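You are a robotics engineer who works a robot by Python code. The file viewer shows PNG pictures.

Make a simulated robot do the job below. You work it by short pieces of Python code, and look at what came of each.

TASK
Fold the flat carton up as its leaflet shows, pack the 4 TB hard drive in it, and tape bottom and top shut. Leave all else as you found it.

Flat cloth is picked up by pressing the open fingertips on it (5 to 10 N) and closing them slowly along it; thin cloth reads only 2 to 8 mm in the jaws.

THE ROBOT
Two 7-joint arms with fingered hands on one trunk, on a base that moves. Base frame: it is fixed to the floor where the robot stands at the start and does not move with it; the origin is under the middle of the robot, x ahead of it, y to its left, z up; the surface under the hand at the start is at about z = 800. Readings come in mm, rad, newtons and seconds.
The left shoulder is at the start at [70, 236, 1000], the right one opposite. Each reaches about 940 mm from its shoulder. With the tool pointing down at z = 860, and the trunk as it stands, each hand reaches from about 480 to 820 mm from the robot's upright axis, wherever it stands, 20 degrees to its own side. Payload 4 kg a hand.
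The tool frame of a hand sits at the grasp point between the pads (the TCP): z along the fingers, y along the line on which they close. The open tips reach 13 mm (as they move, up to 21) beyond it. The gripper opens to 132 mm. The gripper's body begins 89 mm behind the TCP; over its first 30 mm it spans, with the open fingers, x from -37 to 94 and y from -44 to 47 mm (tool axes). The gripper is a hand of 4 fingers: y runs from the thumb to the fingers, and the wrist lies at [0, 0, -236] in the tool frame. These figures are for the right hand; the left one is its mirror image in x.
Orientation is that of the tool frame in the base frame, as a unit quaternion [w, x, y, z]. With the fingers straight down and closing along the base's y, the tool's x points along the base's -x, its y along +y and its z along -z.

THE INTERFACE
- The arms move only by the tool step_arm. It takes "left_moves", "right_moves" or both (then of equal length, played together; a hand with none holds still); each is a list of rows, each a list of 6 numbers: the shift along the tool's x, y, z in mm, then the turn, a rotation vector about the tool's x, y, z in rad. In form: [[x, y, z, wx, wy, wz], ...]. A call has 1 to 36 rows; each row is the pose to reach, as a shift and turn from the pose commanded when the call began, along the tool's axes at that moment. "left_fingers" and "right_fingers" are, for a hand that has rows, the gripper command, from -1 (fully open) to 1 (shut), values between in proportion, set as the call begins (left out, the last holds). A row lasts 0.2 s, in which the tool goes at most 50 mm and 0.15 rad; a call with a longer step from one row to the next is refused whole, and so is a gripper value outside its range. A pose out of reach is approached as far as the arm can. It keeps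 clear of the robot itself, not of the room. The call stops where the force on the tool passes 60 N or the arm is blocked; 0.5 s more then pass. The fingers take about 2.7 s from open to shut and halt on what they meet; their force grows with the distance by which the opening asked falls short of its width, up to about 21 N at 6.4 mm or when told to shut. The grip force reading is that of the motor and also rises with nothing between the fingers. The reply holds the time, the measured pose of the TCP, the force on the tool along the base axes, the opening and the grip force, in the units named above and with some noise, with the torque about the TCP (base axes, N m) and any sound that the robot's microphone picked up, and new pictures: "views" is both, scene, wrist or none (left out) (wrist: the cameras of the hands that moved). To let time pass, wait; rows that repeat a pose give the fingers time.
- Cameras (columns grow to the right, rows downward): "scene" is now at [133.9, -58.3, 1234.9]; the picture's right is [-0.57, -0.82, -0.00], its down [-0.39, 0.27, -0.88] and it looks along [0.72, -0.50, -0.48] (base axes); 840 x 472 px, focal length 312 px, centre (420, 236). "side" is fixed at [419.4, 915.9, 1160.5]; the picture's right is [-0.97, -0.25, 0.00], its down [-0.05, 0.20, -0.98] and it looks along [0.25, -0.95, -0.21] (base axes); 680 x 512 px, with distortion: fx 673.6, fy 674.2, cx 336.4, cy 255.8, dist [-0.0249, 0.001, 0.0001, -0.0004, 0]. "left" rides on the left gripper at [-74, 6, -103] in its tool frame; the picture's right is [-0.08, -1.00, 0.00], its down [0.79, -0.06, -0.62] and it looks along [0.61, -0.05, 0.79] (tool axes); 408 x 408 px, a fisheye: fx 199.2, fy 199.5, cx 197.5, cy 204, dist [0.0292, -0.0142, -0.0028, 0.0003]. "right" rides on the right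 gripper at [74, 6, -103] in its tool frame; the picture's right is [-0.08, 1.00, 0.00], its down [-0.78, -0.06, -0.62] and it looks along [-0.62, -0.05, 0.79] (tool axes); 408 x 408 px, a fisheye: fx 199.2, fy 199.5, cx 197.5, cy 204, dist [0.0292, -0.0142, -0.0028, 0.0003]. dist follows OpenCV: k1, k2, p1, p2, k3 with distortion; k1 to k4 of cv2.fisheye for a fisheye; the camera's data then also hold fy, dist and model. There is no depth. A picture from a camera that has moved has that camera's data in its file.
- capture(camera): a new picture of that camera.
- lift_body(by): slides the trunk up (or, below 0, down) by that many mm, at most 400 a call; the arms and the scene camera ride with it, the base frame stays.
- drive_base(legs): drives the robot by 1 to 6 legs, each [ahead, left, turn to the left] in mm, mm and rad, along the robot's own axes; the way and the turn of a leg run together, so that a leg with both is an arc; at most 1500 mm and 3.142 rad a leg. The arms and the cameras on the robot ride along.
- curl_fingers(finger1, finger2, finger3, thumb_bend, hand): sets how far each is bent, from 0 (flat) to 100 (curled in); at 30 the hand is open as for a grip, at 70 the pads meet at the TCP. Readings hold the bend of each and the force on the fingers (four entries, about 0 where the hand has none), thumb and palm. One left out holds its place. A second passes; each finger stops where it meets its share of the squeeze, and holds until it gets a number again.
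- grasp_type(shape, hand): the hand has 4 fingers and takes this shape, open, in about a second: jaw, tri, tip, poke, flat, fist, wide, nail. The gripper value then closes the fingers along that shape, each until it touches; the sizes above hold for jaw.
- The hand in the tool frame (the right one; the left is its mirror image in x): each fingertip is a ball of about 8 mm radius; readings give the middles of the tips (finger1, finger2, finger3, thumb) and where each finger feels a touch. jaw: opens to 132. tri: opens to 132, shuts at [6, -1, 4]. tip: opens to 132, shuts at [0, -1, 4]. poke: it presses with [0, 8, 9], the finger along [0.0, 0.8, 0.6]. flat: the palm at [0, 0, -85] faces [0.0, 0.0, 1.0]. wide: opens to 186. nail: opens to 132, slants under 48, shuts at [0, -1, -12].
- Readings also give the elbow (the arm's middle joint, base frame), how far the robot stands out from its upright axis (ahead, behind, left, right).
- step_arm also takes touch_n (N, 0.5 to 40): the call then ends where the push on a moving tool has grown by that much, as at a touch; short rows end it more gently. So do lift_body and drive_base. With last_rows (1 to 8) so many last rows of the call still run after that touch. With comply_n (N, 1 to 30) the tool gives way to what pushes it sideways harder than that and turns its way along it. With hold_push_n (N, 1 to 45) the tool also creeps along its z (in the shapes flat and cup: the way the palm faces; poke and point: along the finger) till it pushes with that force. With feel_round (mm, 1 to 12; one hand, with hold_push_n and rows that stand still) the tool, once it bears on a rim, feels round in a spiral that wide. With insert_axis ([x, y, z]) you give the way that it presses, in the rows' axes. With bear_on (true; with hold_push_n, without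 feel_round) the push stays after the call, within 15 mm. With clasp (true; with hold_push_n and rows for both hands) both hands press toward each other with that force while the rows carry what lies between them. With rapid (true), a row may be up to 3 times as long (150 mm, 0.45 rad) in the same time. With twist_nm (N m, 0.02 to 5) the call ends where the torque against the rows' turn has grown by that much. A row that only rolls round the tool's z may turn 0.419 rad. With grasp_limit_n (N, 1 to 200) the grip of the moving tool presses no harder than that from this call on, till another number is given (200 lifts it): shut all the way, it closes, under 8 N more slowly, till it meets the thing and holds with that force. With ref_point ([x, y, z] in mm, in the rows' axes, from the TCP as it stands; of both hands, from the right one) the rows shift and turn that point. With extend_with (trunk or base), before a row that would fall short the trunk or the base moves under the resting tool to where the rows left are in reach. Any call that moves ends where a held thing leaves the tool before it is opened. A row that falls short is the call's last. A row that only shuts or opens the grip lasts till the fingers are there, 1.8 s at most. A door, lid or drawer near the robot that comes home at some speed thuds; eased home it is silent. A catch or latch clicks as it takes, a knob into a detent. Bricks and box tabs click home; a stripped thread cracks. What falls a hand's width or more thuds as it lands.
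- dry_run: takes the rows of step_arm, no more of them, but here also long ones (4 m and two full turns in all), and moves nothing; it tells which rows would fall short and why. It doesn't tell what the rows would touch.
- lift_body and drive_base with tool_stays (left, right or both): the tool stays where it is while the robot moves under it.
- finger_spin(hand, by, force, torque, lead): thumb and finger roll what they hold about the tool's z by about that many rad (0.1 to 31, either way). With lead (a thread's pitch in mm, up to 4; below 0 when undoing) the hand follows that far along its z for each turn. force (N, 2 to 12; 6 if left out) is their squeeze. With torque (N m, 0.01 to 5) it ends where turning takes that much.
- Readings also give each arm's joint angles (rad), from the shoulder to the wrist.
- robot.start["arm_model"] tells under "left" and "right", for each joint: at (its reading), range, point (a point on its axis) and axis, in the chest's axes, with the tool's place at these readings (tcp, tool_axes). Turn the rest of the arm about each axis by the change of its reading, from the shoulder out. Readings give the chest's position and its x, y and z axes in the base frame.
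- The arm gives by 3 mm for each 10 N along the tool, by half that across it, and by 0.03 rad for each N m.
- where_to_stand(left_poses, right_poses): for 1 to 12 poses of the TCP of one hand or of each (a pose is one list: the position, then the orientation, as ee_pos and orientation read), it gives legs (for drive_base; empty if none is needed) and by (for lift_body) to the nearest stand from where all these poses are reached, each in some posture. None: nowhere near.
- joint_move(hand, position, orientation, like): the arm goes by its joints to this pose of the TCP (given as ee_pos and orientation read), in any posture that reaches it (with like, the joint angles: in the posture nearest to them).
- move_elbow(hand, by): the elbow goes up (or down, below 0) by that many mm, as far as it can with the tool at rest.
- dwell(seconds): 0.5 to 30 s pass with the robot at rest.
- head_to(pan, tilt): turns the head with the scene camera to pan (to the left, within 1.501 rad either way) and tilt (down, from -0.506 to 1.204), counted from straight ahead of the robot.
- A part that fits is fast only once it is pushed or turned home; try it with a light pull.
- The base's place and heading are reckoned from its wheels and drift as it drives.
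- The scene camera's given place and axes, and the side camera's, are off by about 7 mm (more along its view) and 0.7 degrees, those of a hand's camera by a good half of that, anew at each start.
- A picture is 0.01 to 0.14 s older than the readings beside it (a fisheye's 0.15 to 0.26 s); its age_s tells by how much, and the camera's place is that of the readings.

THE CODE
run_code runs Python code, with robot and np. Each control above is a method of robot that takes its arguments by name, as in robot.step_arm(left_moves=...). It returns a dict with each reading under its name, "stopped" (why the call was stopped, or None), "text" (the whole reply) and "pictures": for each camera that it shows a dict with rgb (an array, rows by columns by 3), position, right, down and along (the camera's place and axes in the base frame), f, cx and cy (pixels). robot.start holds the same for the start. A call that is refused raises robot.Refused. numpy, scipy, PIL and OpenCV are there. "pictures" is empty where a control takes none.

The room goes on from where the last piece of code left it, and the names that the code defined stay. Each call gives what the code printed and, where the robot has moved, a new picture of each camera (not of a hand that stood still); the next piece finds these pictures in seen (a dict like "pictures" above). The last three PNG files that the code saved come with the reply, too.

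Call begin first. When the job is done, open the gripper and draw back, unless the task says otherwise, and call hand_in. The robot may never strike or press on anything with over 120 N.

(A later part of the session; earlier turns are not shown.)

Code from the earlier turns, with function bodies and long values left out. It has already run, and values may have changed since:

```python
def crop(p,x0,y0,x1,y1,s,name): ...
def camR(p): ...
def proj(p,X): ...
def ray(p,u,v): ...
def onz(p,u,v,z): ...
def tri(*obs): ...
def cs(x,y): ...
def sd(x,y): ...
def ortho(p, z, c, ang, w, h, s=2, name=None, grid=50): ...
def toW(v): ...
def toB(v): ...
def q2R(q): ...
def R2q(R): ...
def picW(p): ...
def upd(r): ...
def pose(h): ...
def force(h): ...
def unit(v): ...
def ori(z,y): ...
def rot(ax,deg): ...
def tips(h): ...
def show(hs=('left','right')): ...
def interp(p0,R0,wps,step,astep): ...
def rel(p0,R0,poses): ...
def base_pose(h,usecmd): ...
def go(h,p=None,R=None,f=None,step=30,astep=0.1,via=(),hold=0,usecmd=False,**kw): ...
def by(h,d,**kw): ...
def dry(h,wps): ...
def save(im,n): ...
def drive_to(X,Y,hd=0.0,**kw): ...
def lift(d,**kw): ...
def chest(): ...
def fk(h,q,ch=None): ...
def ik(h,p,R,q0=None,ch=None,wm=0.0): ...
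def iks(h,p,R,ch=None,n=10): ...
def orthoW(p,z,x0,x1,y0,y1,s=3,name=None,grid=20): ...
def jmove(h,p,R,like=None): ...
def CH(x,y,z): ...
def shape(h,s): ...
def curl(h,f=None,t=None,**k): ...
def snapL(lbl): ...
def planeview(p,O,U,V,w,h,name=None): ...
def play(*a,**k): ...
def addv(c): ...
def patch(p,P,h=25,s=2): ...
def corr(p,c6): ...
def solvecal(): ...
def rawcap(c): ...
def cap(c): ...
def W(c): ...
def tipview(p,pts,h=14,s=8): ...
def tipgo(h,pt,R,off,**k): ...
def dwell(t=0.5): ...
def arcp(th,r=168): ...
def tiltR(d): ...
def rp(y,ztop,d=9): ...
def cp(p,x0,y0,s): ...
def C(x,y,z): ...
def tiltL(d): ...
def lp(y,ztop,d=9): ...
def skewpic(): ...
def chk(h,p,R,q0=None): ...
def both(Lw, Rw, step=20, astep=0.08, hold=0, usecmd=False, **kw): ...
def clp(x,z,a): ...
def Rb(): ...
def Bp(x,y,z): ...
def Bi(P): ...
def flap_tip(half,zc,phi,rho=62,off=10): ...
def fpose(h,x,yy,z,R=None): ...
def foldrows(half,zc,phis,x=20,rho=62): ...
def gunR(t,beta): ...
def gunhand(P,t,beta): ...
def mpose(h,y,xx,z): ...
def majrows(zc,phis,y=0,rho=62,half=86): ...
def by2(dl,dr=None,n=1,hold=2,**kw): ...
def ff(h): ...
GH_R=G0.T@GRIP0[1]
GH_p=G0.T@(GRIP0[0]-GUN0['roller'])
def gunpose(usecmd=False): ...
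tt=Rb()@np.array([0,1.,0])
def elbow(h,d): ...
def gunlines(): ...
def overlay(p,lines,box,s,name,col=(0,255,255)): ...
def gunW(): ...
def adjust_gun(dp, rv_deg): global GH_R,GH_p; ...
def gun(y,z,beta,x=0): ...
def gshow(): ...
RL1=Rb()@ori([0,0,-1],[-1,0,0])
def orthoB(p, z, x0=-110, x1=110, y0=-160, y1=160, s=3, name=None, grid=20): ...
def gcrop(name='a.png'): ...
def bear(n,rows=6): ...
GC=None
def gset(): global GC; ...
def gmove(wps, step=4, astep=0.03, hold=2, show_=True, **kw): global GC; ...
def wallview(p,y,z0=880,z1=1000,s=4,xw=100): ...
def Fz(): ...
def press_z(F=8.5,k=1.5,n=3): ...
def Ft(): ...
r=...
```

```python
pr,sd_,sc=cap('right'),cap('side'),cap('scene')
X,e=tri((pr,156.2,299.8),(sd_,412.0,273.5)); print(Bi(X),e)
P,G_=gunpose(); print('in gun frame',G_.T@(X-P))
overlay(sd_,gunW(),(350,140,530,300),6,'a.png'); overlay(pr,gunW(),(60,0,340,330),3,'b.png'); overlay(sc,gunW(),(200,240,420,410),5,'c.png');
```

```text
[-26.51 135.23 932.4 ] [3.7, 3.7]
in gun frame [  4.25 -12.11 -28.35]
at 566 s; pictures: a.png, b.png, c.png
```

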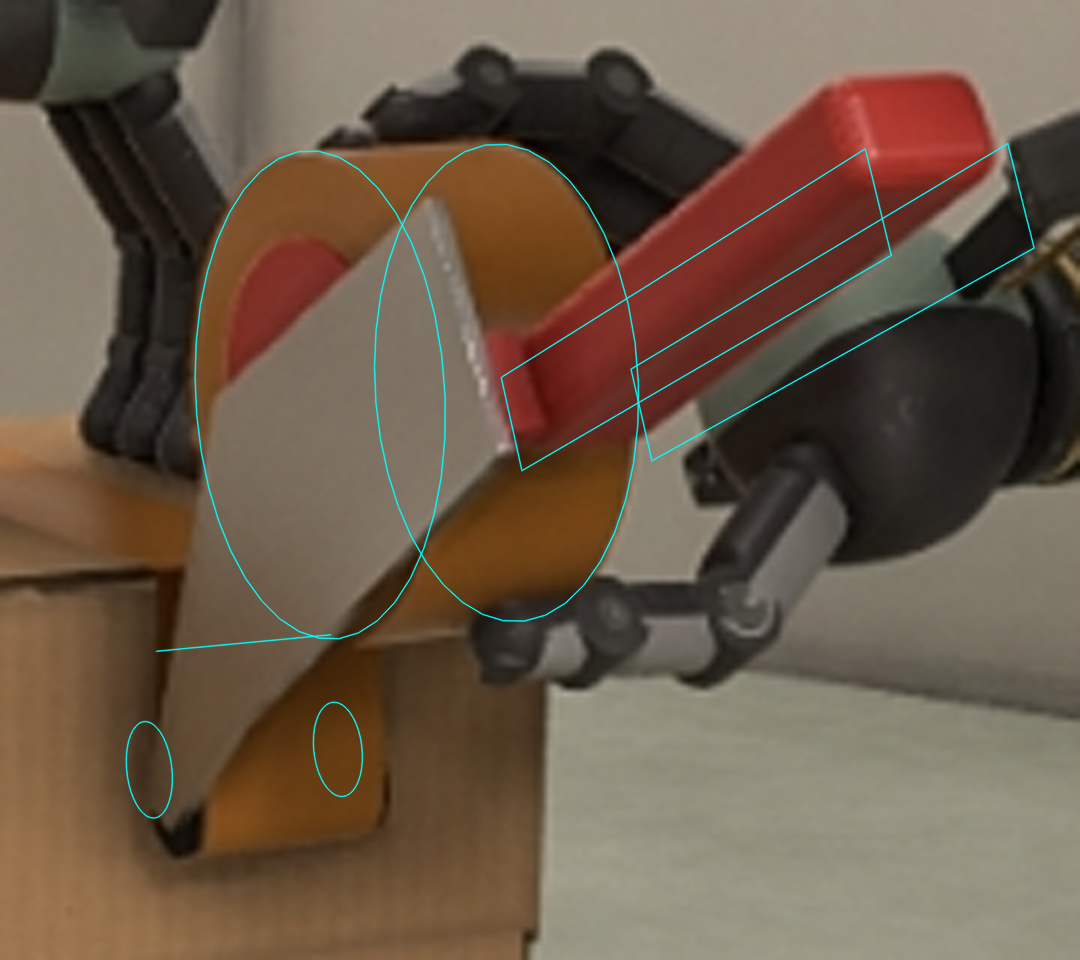

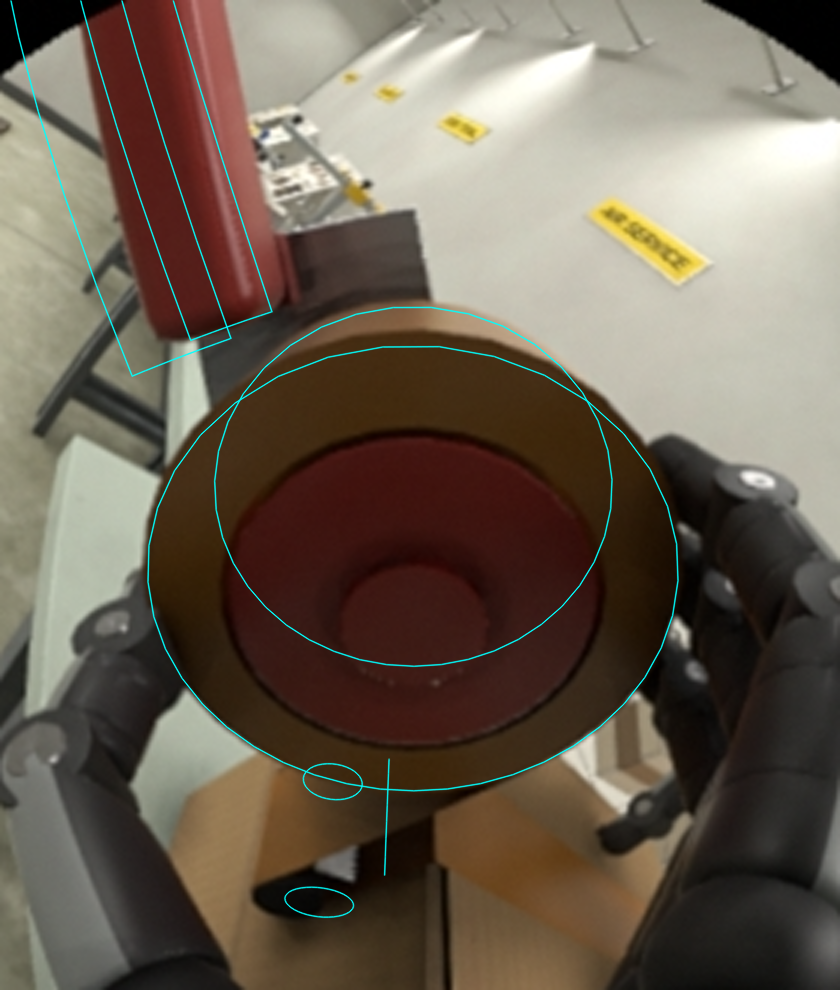

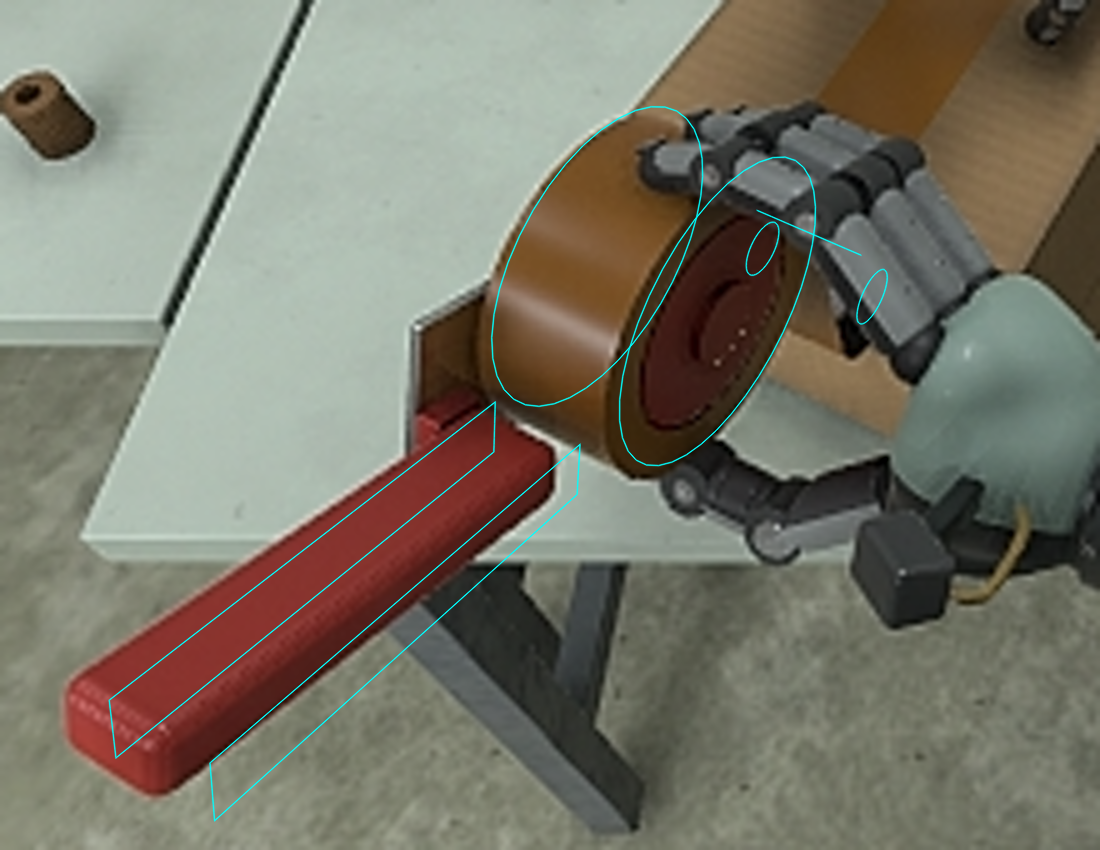

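```python
def regun(dp,ang):
    global GC
    p,R=gun(GC['y'],GC['z'],GC['beta'],GC['x'])
    adjust_gun(dp,[0,0,ang]); G_=R@GH_R.T; b=Bi(p-G_@GH_p)
    GC=dict(x=b[0],y=b[1],z=b[2],beta=np.degrees(np.arctan2(G_[:,0]@tt,G_[2,0]))); print(GC)
regun([6,-12,0],5.5); gshow()
gmove([dict(z=GC['z']-9)],step=2.5,hold=3)
for b in(54,50,47,44):
    r=gmove([dict(beta=b)],astep=0.02,hold=3)
    if 'heard' in r['text'] or abs(Ft())>12: break
crop(cap('side'),320,130,500,330,6,'a.png'); crop(cap('right'),100,200,280,350,7,'b.png')
```

```text
{'x': np.float64(-2.3296875437631606e-15), 'y': np.float64(132.084513001469), 'z': np.float64(937.6600161260045), 'beta': np.float64(59.5)}
roller [  1.8 136.9 933.2] beta 58.6 F(n,t,z) [-1.2  6.6  0.6] T [ 0.61  0.06 -0.04] gap 95.2 | left F [-1.3  0.7 19.9] [3.7, 2.5, 7.5, 0.0, 6.5] q7 1.072
roller [  0.  138.3 921.9] beta 58.6 F(n,t,z) [0.6 6.8 0.2] T [ 0.66  0.04 -0.02] gap 95.2 | left F [-1.8  0.8 21.7] [5.6, 4.3, 3.0, 0.1, 8.1] q7 1.056
roller [ -0.3 138.  921.6] beta 52.9 F(n,t,z) [0.2 6.8 0.3] T [ 0.67  0.03 -0.03] gap 95.1 | left F [ 0.4 -0.  18.8] [4.3, 7.4, 1.0, 0.0, 6.9] q7 1.18
roller [  2.  136.9 922.9] beta 48.9 F(n,t,z) [0.5 6.6 0.2] T [ 0.62  0.01 -0.03] gap 94.6 | left F [-0.  -0.4 20.3] [3.4, 4.4, 5.3, 0.0, 6.2] q7 1.271
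roller [  0.6 137.3 924. ] beta 46.0 F(n,t,z) [1.5 5.8 0.6] T [ 0.63  0.04 -0.02] gap 94.5 | left F [-0.2  0.1 20.7] [7.0, 2.0, 2.4, 0.0, 8.3] q7 1.335
roller [  0.6 137.3 925.3] beta 43.0 F(n,t,z) [ 0.7  5.7 -1.3] T [ 0.64  0.04 -0.02] gap 94.5 | left F [-0.2 -0.7 19. ] [7.5, 2.5, 2.7, 0.0, 6.6] q7 1.403
at 574 s; pictures: scene, right, side, a.png, b.png
```

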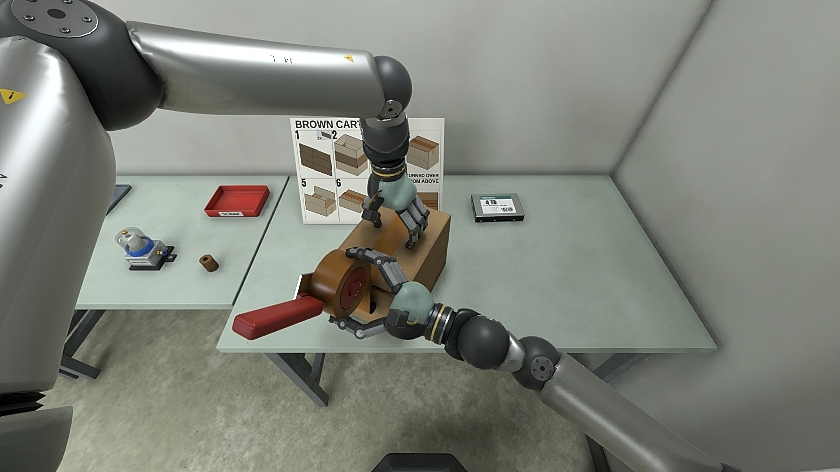

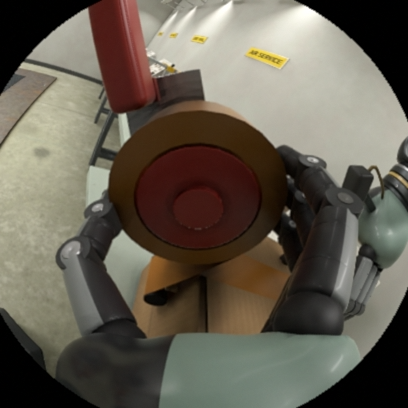

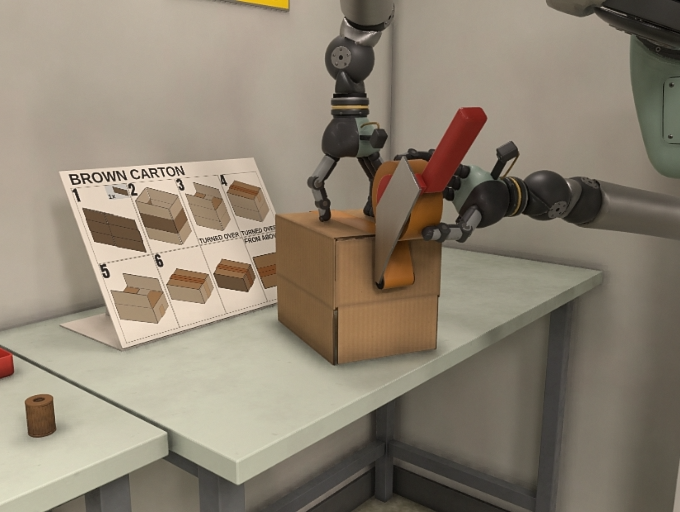

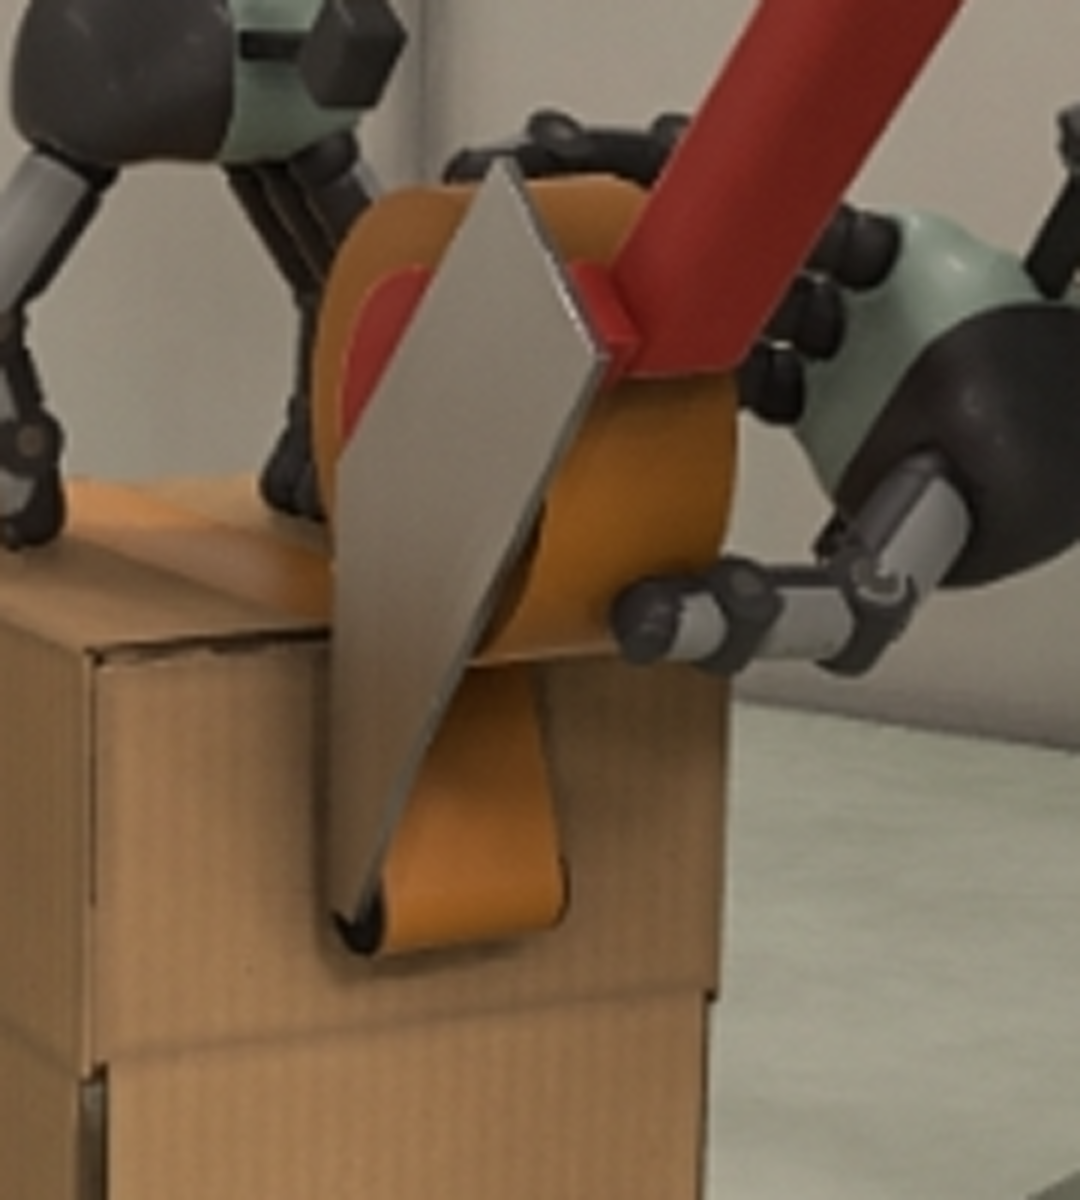

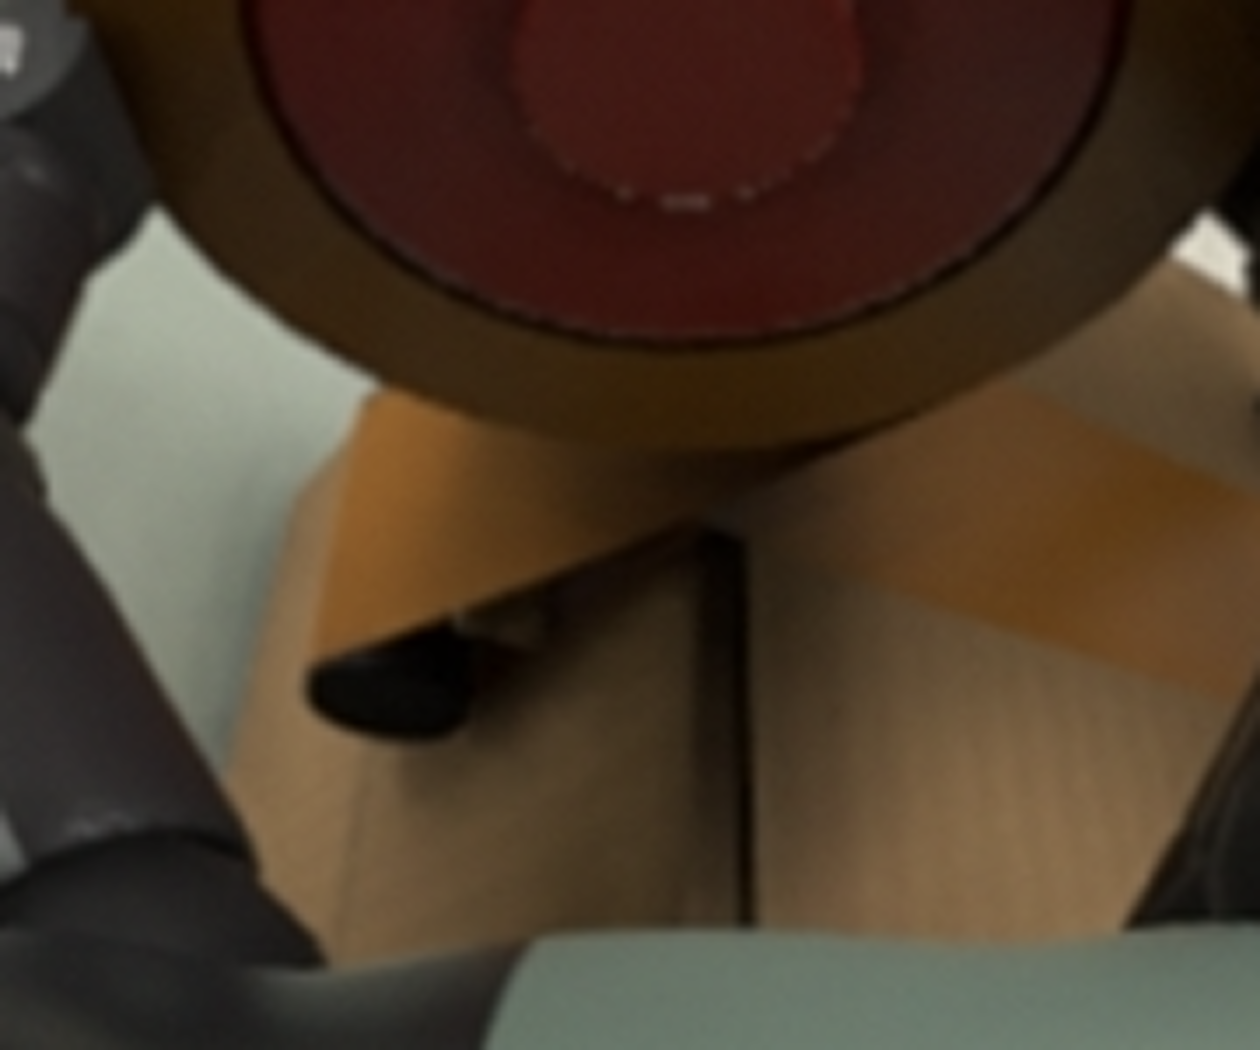

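```python
for b in(41.5,39,36.5):
    r=gmove([dict(beta=b)],astep=0.02,hold=3)
    if 'heard' in r['text'] or abs(Ft())>13: break
crop(cap('side'),320,130,500,330,6,'a.png'); crop(cap('right'),100,200,280,350,7,'b.png')
```

```text
>> heard: snap
roller [  0.6 137.3 924.5] beta 40.6 F(n,t,z) [ 0.8  6.2 -0.6] T [ 0.6  0.  -0.1] gap 94.5 | left F [ 0.4 -1.1 19.2] [2.0, 7.3, 1.9, 0.0, 8.7] q7 1.452
at 575 s; pictures: scene, right, side, a.png, b.png
```

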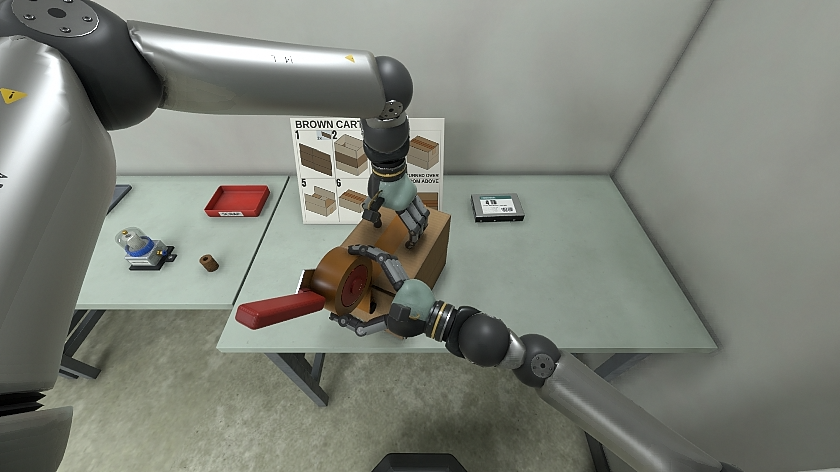

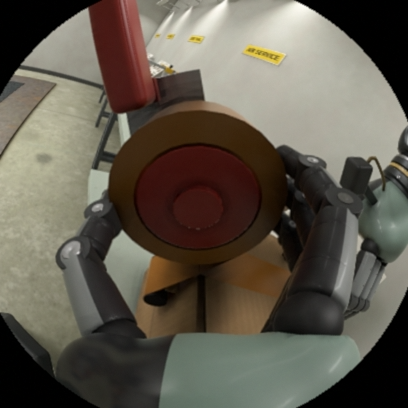

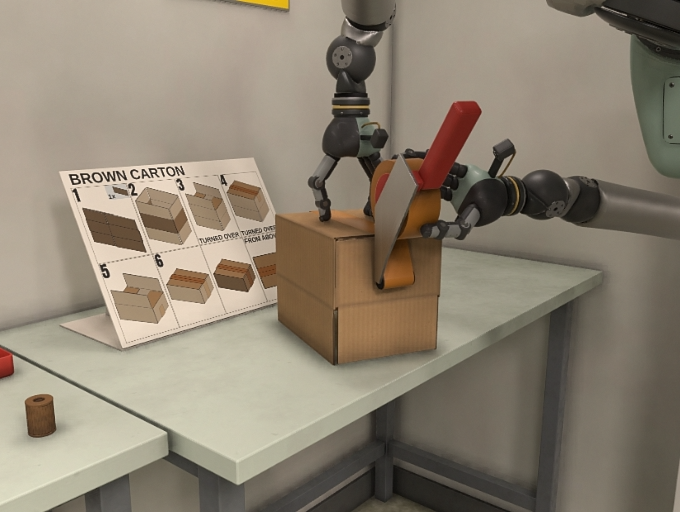

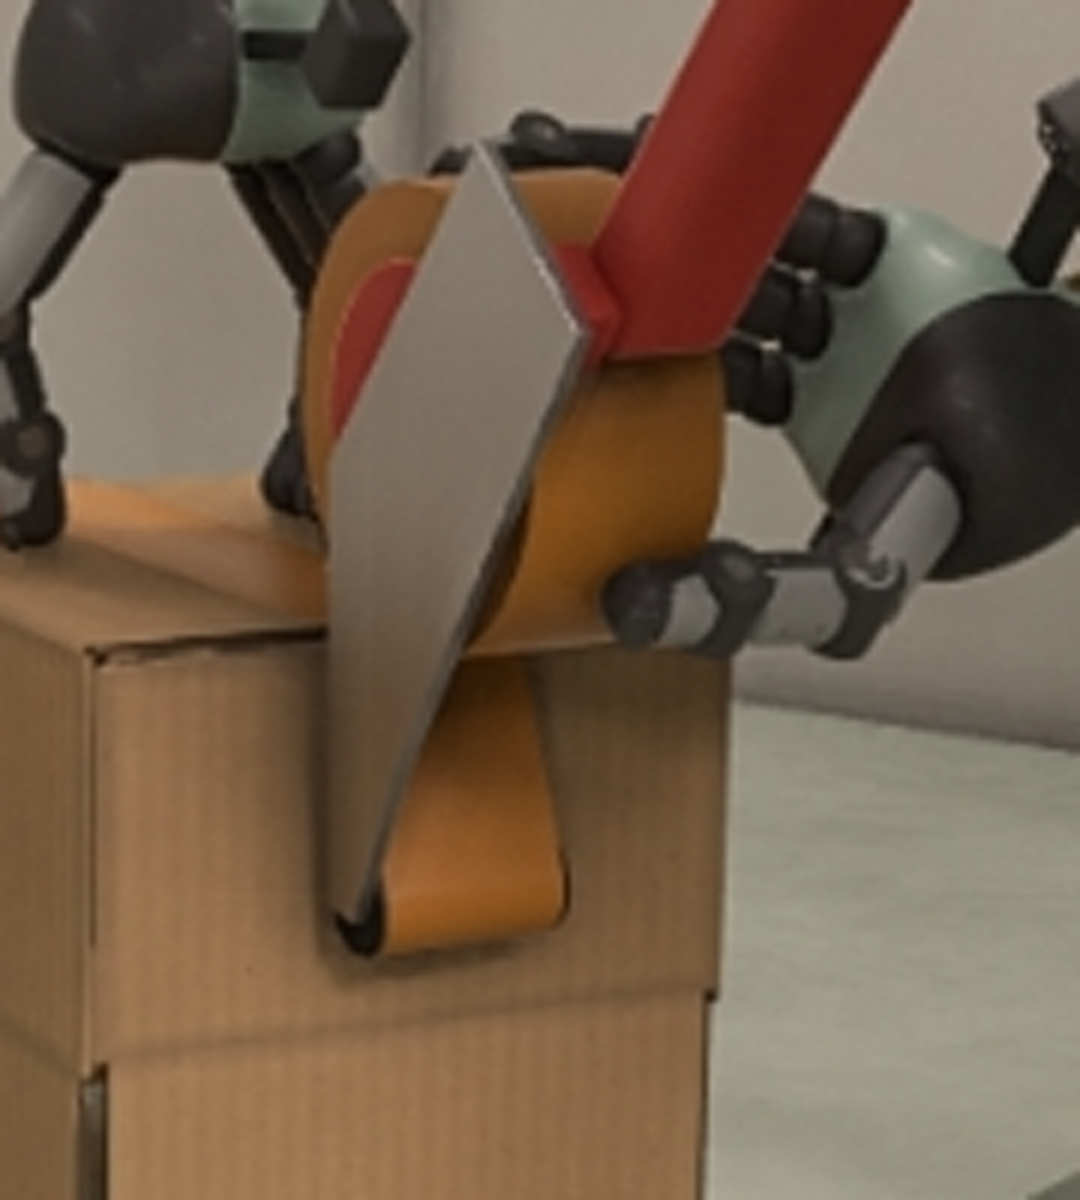

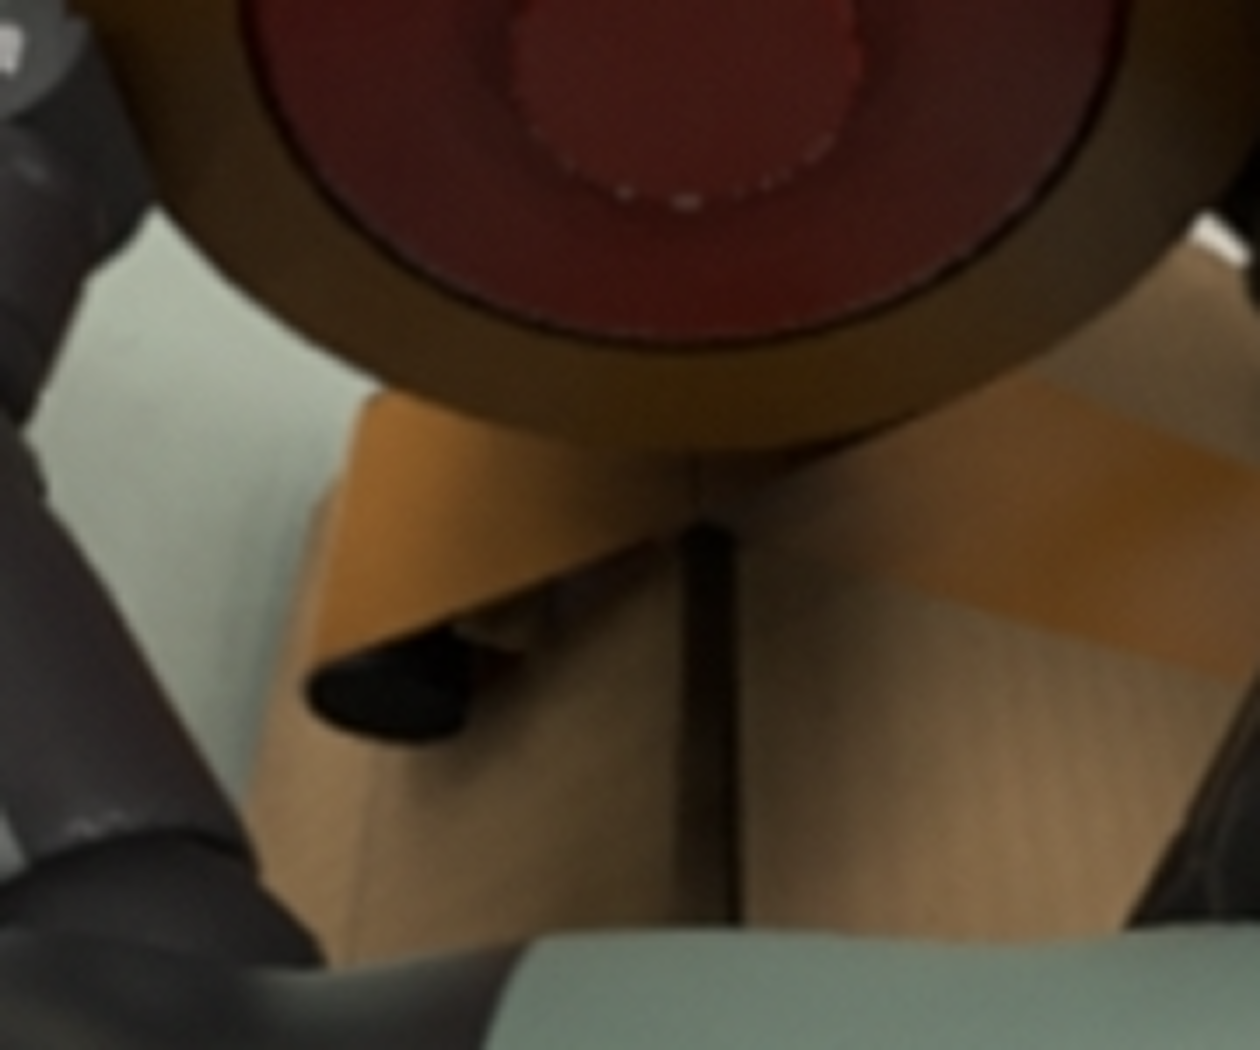

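```python
import inspect
print(GC); gshow(); show()
```

```text
{'x': np.float64(-2.3296875437631606e-15), 'y': np.float64(132.084513001469), 'z': np.float64(928.6600161260045), 'beta': 41.5}
roller [  0.6 137.3 924.5] beta 40.6 F(n,t,z) [ 0.8  6.2 -0.6] T [ 0.6  0.  -0.1] gap 94.5 | left F [ 0.4 -1.1 19.2] [2.0, 7.3, 1.9, 0.0, 8.7] q7 1.452
L p [ 664.2  172.1 1002.3] z [-0.   -0.01 -1.  ] y [-0.43 -0.9   0.01] F [ 1.2 -0.1 19.2] gap 69.9 ff [2.0, 7.3, 1.9, 0.0, 8.7, 0.2] elb [ 488.  392. 1393.] q [ 1.95  0.18 -2.06  1.46 -1.19  0.42  0.83]
R p [ 505.5  237.8 1043.5] z [0.4  0.92 0.03] y [ 0.73 -0.34  0.6 ] F [-5.3  3.4 -4.5] gap 94.5 ff [5.6, 4.6, 5.5, 0.0, 22.2, 0.0] elb [ 215. -272.  976.] q [ 0.11  0.55 -0.8   2.21 -0.27 -0.14  1.45]
at 575 s; pictures: none, as the robot has not moved
```

```python
import dis
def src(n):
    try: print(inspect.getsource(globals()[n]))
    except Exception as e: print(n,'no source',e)
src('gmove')
gset(); print(GC)
gmove([dict(y=GC['y']+30)],step=3)
gshow()
```

```text
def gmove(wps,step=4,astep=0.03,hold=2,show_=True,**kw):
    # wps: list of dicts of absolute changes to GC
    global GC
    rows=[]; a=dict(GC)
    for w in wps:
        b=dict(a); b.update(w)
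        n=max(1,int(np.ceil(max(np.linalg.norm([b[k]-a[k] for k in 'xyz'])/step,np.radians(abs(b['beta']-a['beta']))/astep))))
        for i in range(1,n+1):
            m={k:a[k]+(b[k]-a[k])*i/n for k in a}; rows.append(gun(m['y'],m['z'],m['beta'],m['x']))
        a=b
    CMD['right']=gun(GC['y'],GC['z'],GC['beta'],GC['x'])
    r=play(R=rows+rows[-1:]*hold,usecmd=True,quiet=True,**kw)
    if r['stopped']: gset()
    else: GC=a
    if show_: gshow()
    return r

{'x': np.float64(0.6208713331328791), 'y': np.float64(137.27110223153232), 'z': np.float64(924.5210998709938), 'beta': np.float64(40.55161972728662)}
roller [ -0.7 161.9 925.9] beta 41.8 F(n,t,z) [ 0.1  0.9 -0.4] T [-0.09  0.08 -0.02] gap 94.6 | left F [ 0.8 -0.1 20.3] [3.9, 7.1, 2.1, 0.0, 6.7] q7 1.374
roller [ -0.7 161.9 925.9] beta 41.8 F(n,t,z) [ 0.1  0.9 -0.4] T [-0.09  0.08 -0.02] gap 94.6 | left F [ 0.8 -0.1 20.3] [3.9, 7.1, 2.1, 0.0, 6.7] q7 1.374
at 578 s; pictures: scene, right, side
```

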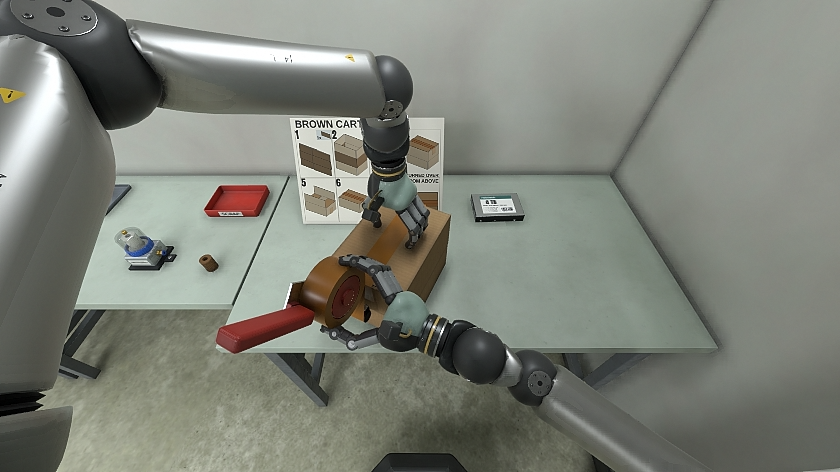

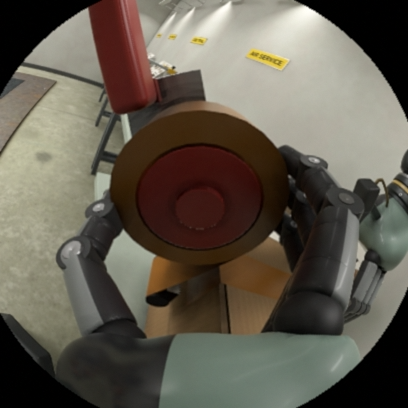

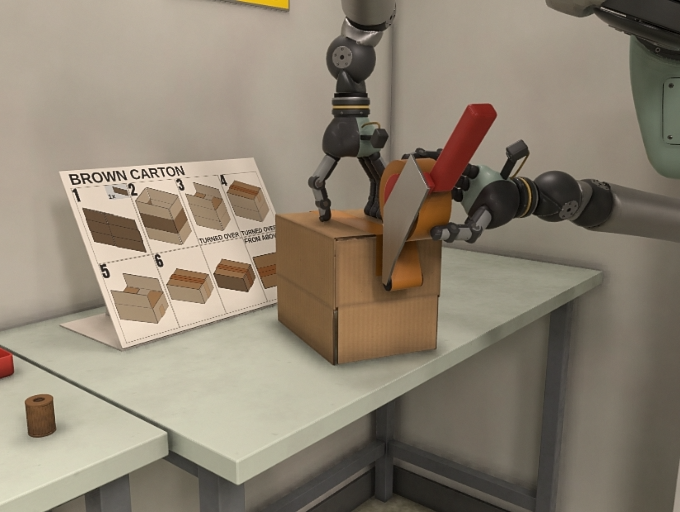

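```python
gmove([dict(y=185),dict(y=195,z=1010)],step=8)
s=cap('side'); crop(s,250,120,520,380,4,'a.png')
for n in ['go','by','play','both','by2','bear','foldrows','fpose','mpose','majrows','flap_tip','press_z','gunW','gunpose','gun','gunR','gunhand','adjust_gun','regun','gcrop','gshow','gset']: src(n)
```

```text
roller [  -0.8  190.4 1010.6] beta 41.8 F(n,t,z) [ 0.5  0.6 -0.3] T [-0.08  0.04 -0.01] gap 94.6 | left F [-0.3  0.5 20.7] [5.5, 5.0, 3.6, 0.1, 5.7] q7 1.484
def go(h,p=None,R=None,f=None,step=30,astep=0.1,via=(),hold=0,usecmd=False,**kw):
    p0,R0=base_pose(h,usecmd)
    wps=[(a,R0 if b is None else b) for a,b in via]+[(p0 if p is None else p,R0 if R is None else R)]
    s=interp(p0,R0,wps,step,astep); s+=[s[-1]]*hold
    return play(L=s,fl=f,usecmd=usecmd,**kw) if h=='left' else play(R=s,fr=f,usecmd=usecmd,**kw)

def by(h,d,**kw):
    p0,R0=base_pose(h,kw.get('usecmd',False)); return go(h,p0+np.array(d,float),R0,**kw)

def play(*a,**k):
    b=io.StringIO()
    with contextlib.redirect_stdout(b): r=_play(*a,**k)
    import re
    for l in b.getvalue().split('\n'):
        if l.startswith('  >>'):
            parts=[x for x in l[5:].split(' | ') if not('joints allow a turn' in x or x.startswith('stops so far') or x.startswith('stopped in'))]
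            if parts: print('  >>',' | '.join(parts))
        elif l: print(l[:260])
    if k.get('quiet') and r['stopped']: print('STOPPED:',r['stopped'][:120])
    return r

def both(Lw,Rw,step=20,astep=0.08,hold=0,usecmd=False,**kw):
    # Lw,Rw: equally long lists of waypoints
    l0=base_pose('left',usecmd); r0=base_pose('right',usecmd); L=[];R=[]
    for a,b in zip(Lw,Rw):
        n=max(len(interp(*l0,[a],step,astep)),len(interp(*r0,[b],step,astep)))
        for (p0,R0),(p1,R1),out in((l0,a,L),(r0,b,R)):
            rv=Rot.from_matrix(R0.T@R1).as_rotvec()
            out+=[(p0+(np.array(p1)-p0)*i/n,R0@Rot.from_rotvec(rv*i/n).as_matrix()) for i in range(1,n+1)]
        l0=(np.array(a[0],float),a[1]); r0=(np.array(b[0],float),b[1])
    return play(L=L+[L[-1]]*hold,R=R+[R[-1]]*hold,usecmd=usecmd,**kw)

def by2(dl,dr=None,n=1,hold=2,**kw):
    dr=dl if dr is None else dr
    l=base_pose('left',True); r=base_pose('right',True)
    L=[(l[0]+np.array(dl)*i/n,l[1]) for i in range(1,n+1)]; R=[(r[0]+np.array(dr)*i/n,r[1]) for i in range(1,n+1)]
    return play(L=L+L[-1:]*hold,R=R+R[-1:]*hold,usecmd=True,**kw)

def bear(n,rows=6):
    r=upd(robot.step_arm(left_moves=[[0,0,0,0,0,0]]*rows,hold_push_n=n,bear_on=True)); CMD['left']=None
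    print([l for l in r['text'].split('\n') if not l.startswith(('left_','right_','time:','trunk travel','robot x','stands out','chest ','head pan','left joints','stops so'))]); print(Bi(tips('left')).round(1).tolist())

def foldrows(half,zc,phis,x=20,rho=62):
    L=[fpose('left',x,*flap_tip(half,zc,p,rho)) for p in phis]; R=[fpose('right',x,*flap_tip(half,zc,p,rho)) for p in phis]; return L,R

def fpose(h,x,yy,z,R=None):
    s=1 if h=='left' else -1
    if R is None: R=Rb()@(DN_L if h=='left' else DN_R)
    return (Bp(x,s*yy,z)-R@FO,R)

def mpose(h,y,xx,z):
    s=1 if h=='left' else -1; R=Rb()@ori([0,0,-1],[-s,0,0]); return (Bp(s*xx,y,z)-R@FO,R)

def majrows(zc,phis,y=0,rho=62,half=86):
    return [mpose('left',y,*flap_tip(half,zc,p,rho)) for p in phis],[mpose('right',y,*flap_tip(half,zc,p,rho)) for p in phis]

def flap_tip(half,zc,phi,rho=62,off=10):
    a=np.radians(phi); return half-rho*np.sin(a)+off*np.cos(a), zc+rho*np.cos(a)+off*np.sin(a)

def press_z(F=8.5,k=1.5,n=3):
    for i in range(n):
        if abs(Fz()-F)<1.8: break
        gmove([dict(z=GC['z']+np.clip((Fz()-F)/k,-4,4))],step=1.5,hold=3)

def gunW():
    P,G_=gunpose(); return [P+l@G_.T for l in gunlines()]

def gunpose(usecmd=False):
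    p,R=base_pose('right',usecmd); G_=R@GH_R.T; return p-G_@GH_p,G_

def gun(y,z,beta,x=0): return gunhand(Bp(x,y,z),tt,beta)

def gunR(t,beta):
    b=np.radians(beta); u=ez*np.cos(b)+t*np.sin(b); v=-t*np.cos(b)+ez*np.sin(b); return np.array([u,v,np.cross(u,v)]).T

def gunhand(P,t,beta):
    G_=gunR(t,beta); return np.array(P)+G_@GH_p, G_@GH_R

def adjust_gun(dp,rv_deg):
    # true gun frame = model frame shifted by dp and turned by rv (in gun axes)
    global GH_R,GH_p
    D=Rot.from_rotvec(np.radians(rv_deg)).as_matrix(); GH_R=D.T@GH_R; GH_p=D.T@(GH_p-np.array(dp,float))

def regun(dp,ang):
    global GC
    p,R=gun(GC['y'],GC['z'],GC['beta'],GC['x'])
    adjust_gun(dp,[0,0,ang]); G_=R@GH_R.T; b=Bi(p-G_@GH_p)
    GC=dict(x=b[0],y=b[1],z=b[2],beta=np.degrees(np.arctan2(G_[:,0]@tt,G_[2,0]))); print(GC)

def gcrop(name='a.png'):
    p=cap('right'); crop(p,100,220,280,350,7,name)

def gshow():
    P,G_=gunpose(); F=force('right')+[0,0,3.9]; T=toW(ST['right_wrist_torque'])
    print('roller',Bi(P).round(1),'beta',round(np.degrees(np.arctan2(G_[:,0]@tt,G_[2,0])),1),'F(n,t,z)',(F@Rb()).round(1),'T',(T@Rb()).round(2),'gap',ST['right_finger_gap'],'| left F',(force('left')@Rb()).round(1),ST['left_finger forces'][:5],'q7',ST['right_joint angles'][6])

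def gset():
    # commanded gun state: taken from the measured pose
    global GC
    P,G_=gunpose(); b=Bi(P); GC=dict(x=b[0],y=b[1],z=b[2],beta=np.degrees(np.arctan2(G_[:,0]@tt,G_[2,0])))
at 582 s; pictures: scene, right, side, a.png
```

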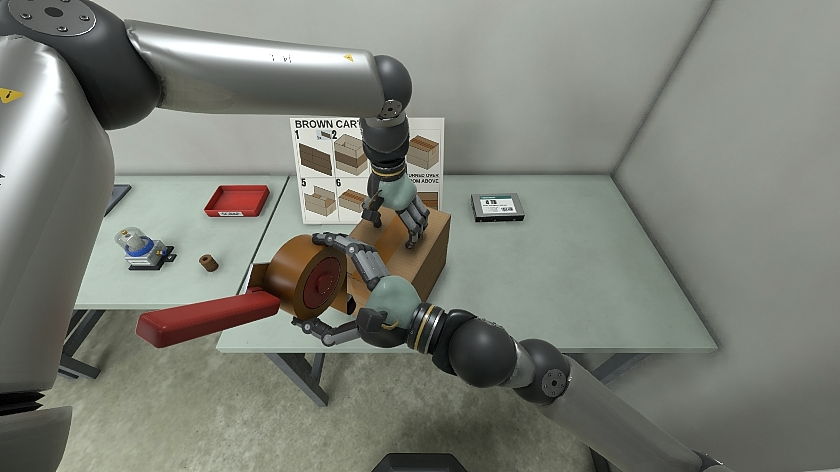

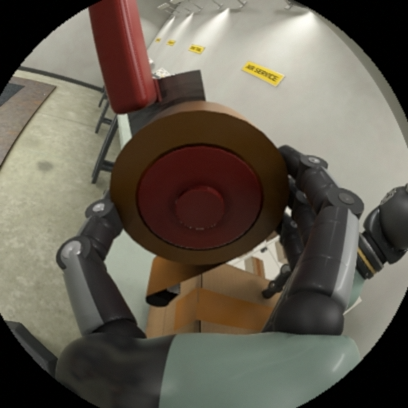

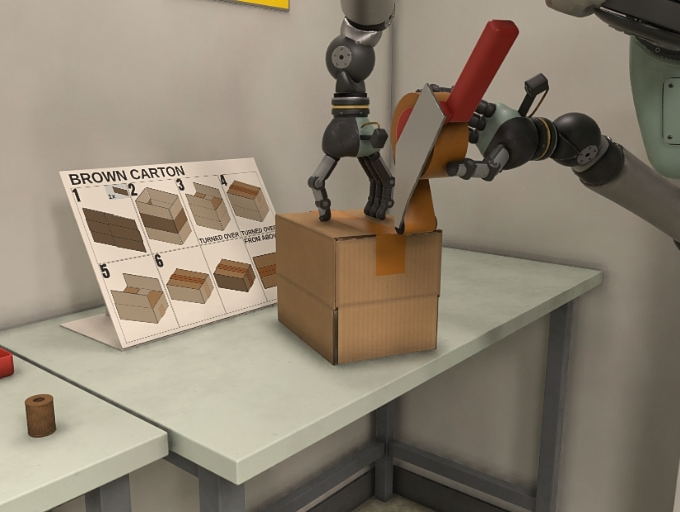

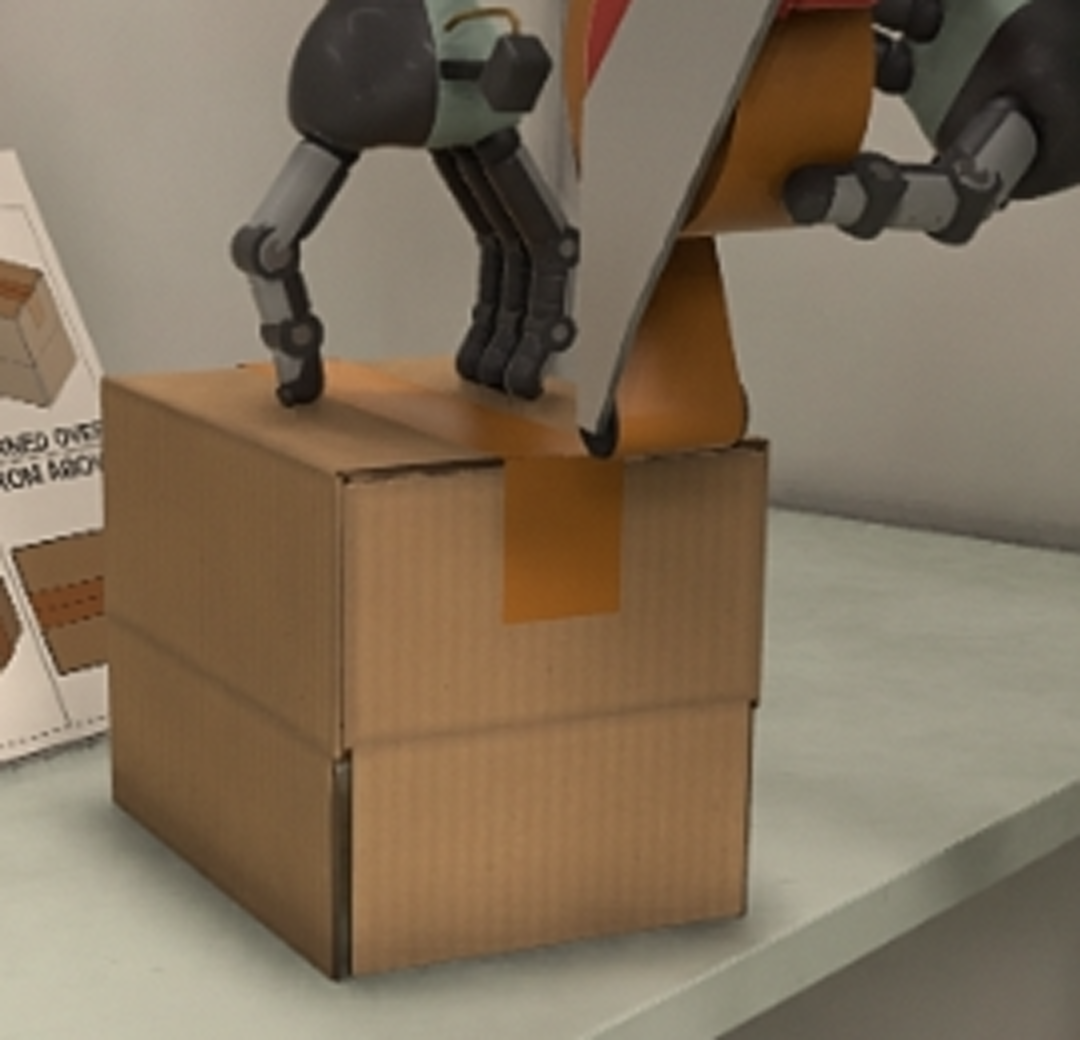

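```python
by('left',[0,0,25],step=6,quiet=True)
p,R=pose('left'); go('left',p+[0,0,60],R,step=20,quiet=True)
p,R=pose('left'); go('left',[640,400,1130],R,step=30,quiet=True)
show(); gset(); gshow()
s=cap('side'); crop(s,40,130,480,380,2.5,'a.png')
s=cap('scene'); crop(s,270,100,480,330,4.5,'b.png')
```

```text
L p [ 639.8  400.9 1129.1] z [-0.  0. -1.] y [-0.43 -0.9  -0.  ] F [-0.2 -0.8 -0.3] gap 69.7 ff [0.0, 0.0, 0.0, 0.0, 0.0, 0.0] elb [ 382.  545. 1470.] q [ 2.35  0.64 -2.27  1.68 -1.34  0.58  0.44]
R p [ 455.7  261.8 1128.3] z [0.4  0.91 0.03] y [ 0.72 -0.33  0.61] F [ 0.8  0.9 -4.7] gap 94.5 ff [7.5, 5.7, 6.8, 0.0, 21.6, 0.1] elb [ 232. -251.  966.] q [ 0.15  0.47 -0.85  2.46 -0.28 -0.46  1.48]
roller [   1.2  190.  1009.8] beta 41.8 F(n,t,z) [ 1.2 -0.3 -0.8] T [-0.11  0.09  0.02] gap 94.5 | left F [-0.8 -0.1 -0.3] [0.0, 0.0, 0.0, 0.0, 0.0] q7 1.48
at 587 s; pictures: scene, left, side, a.png, b.png
```

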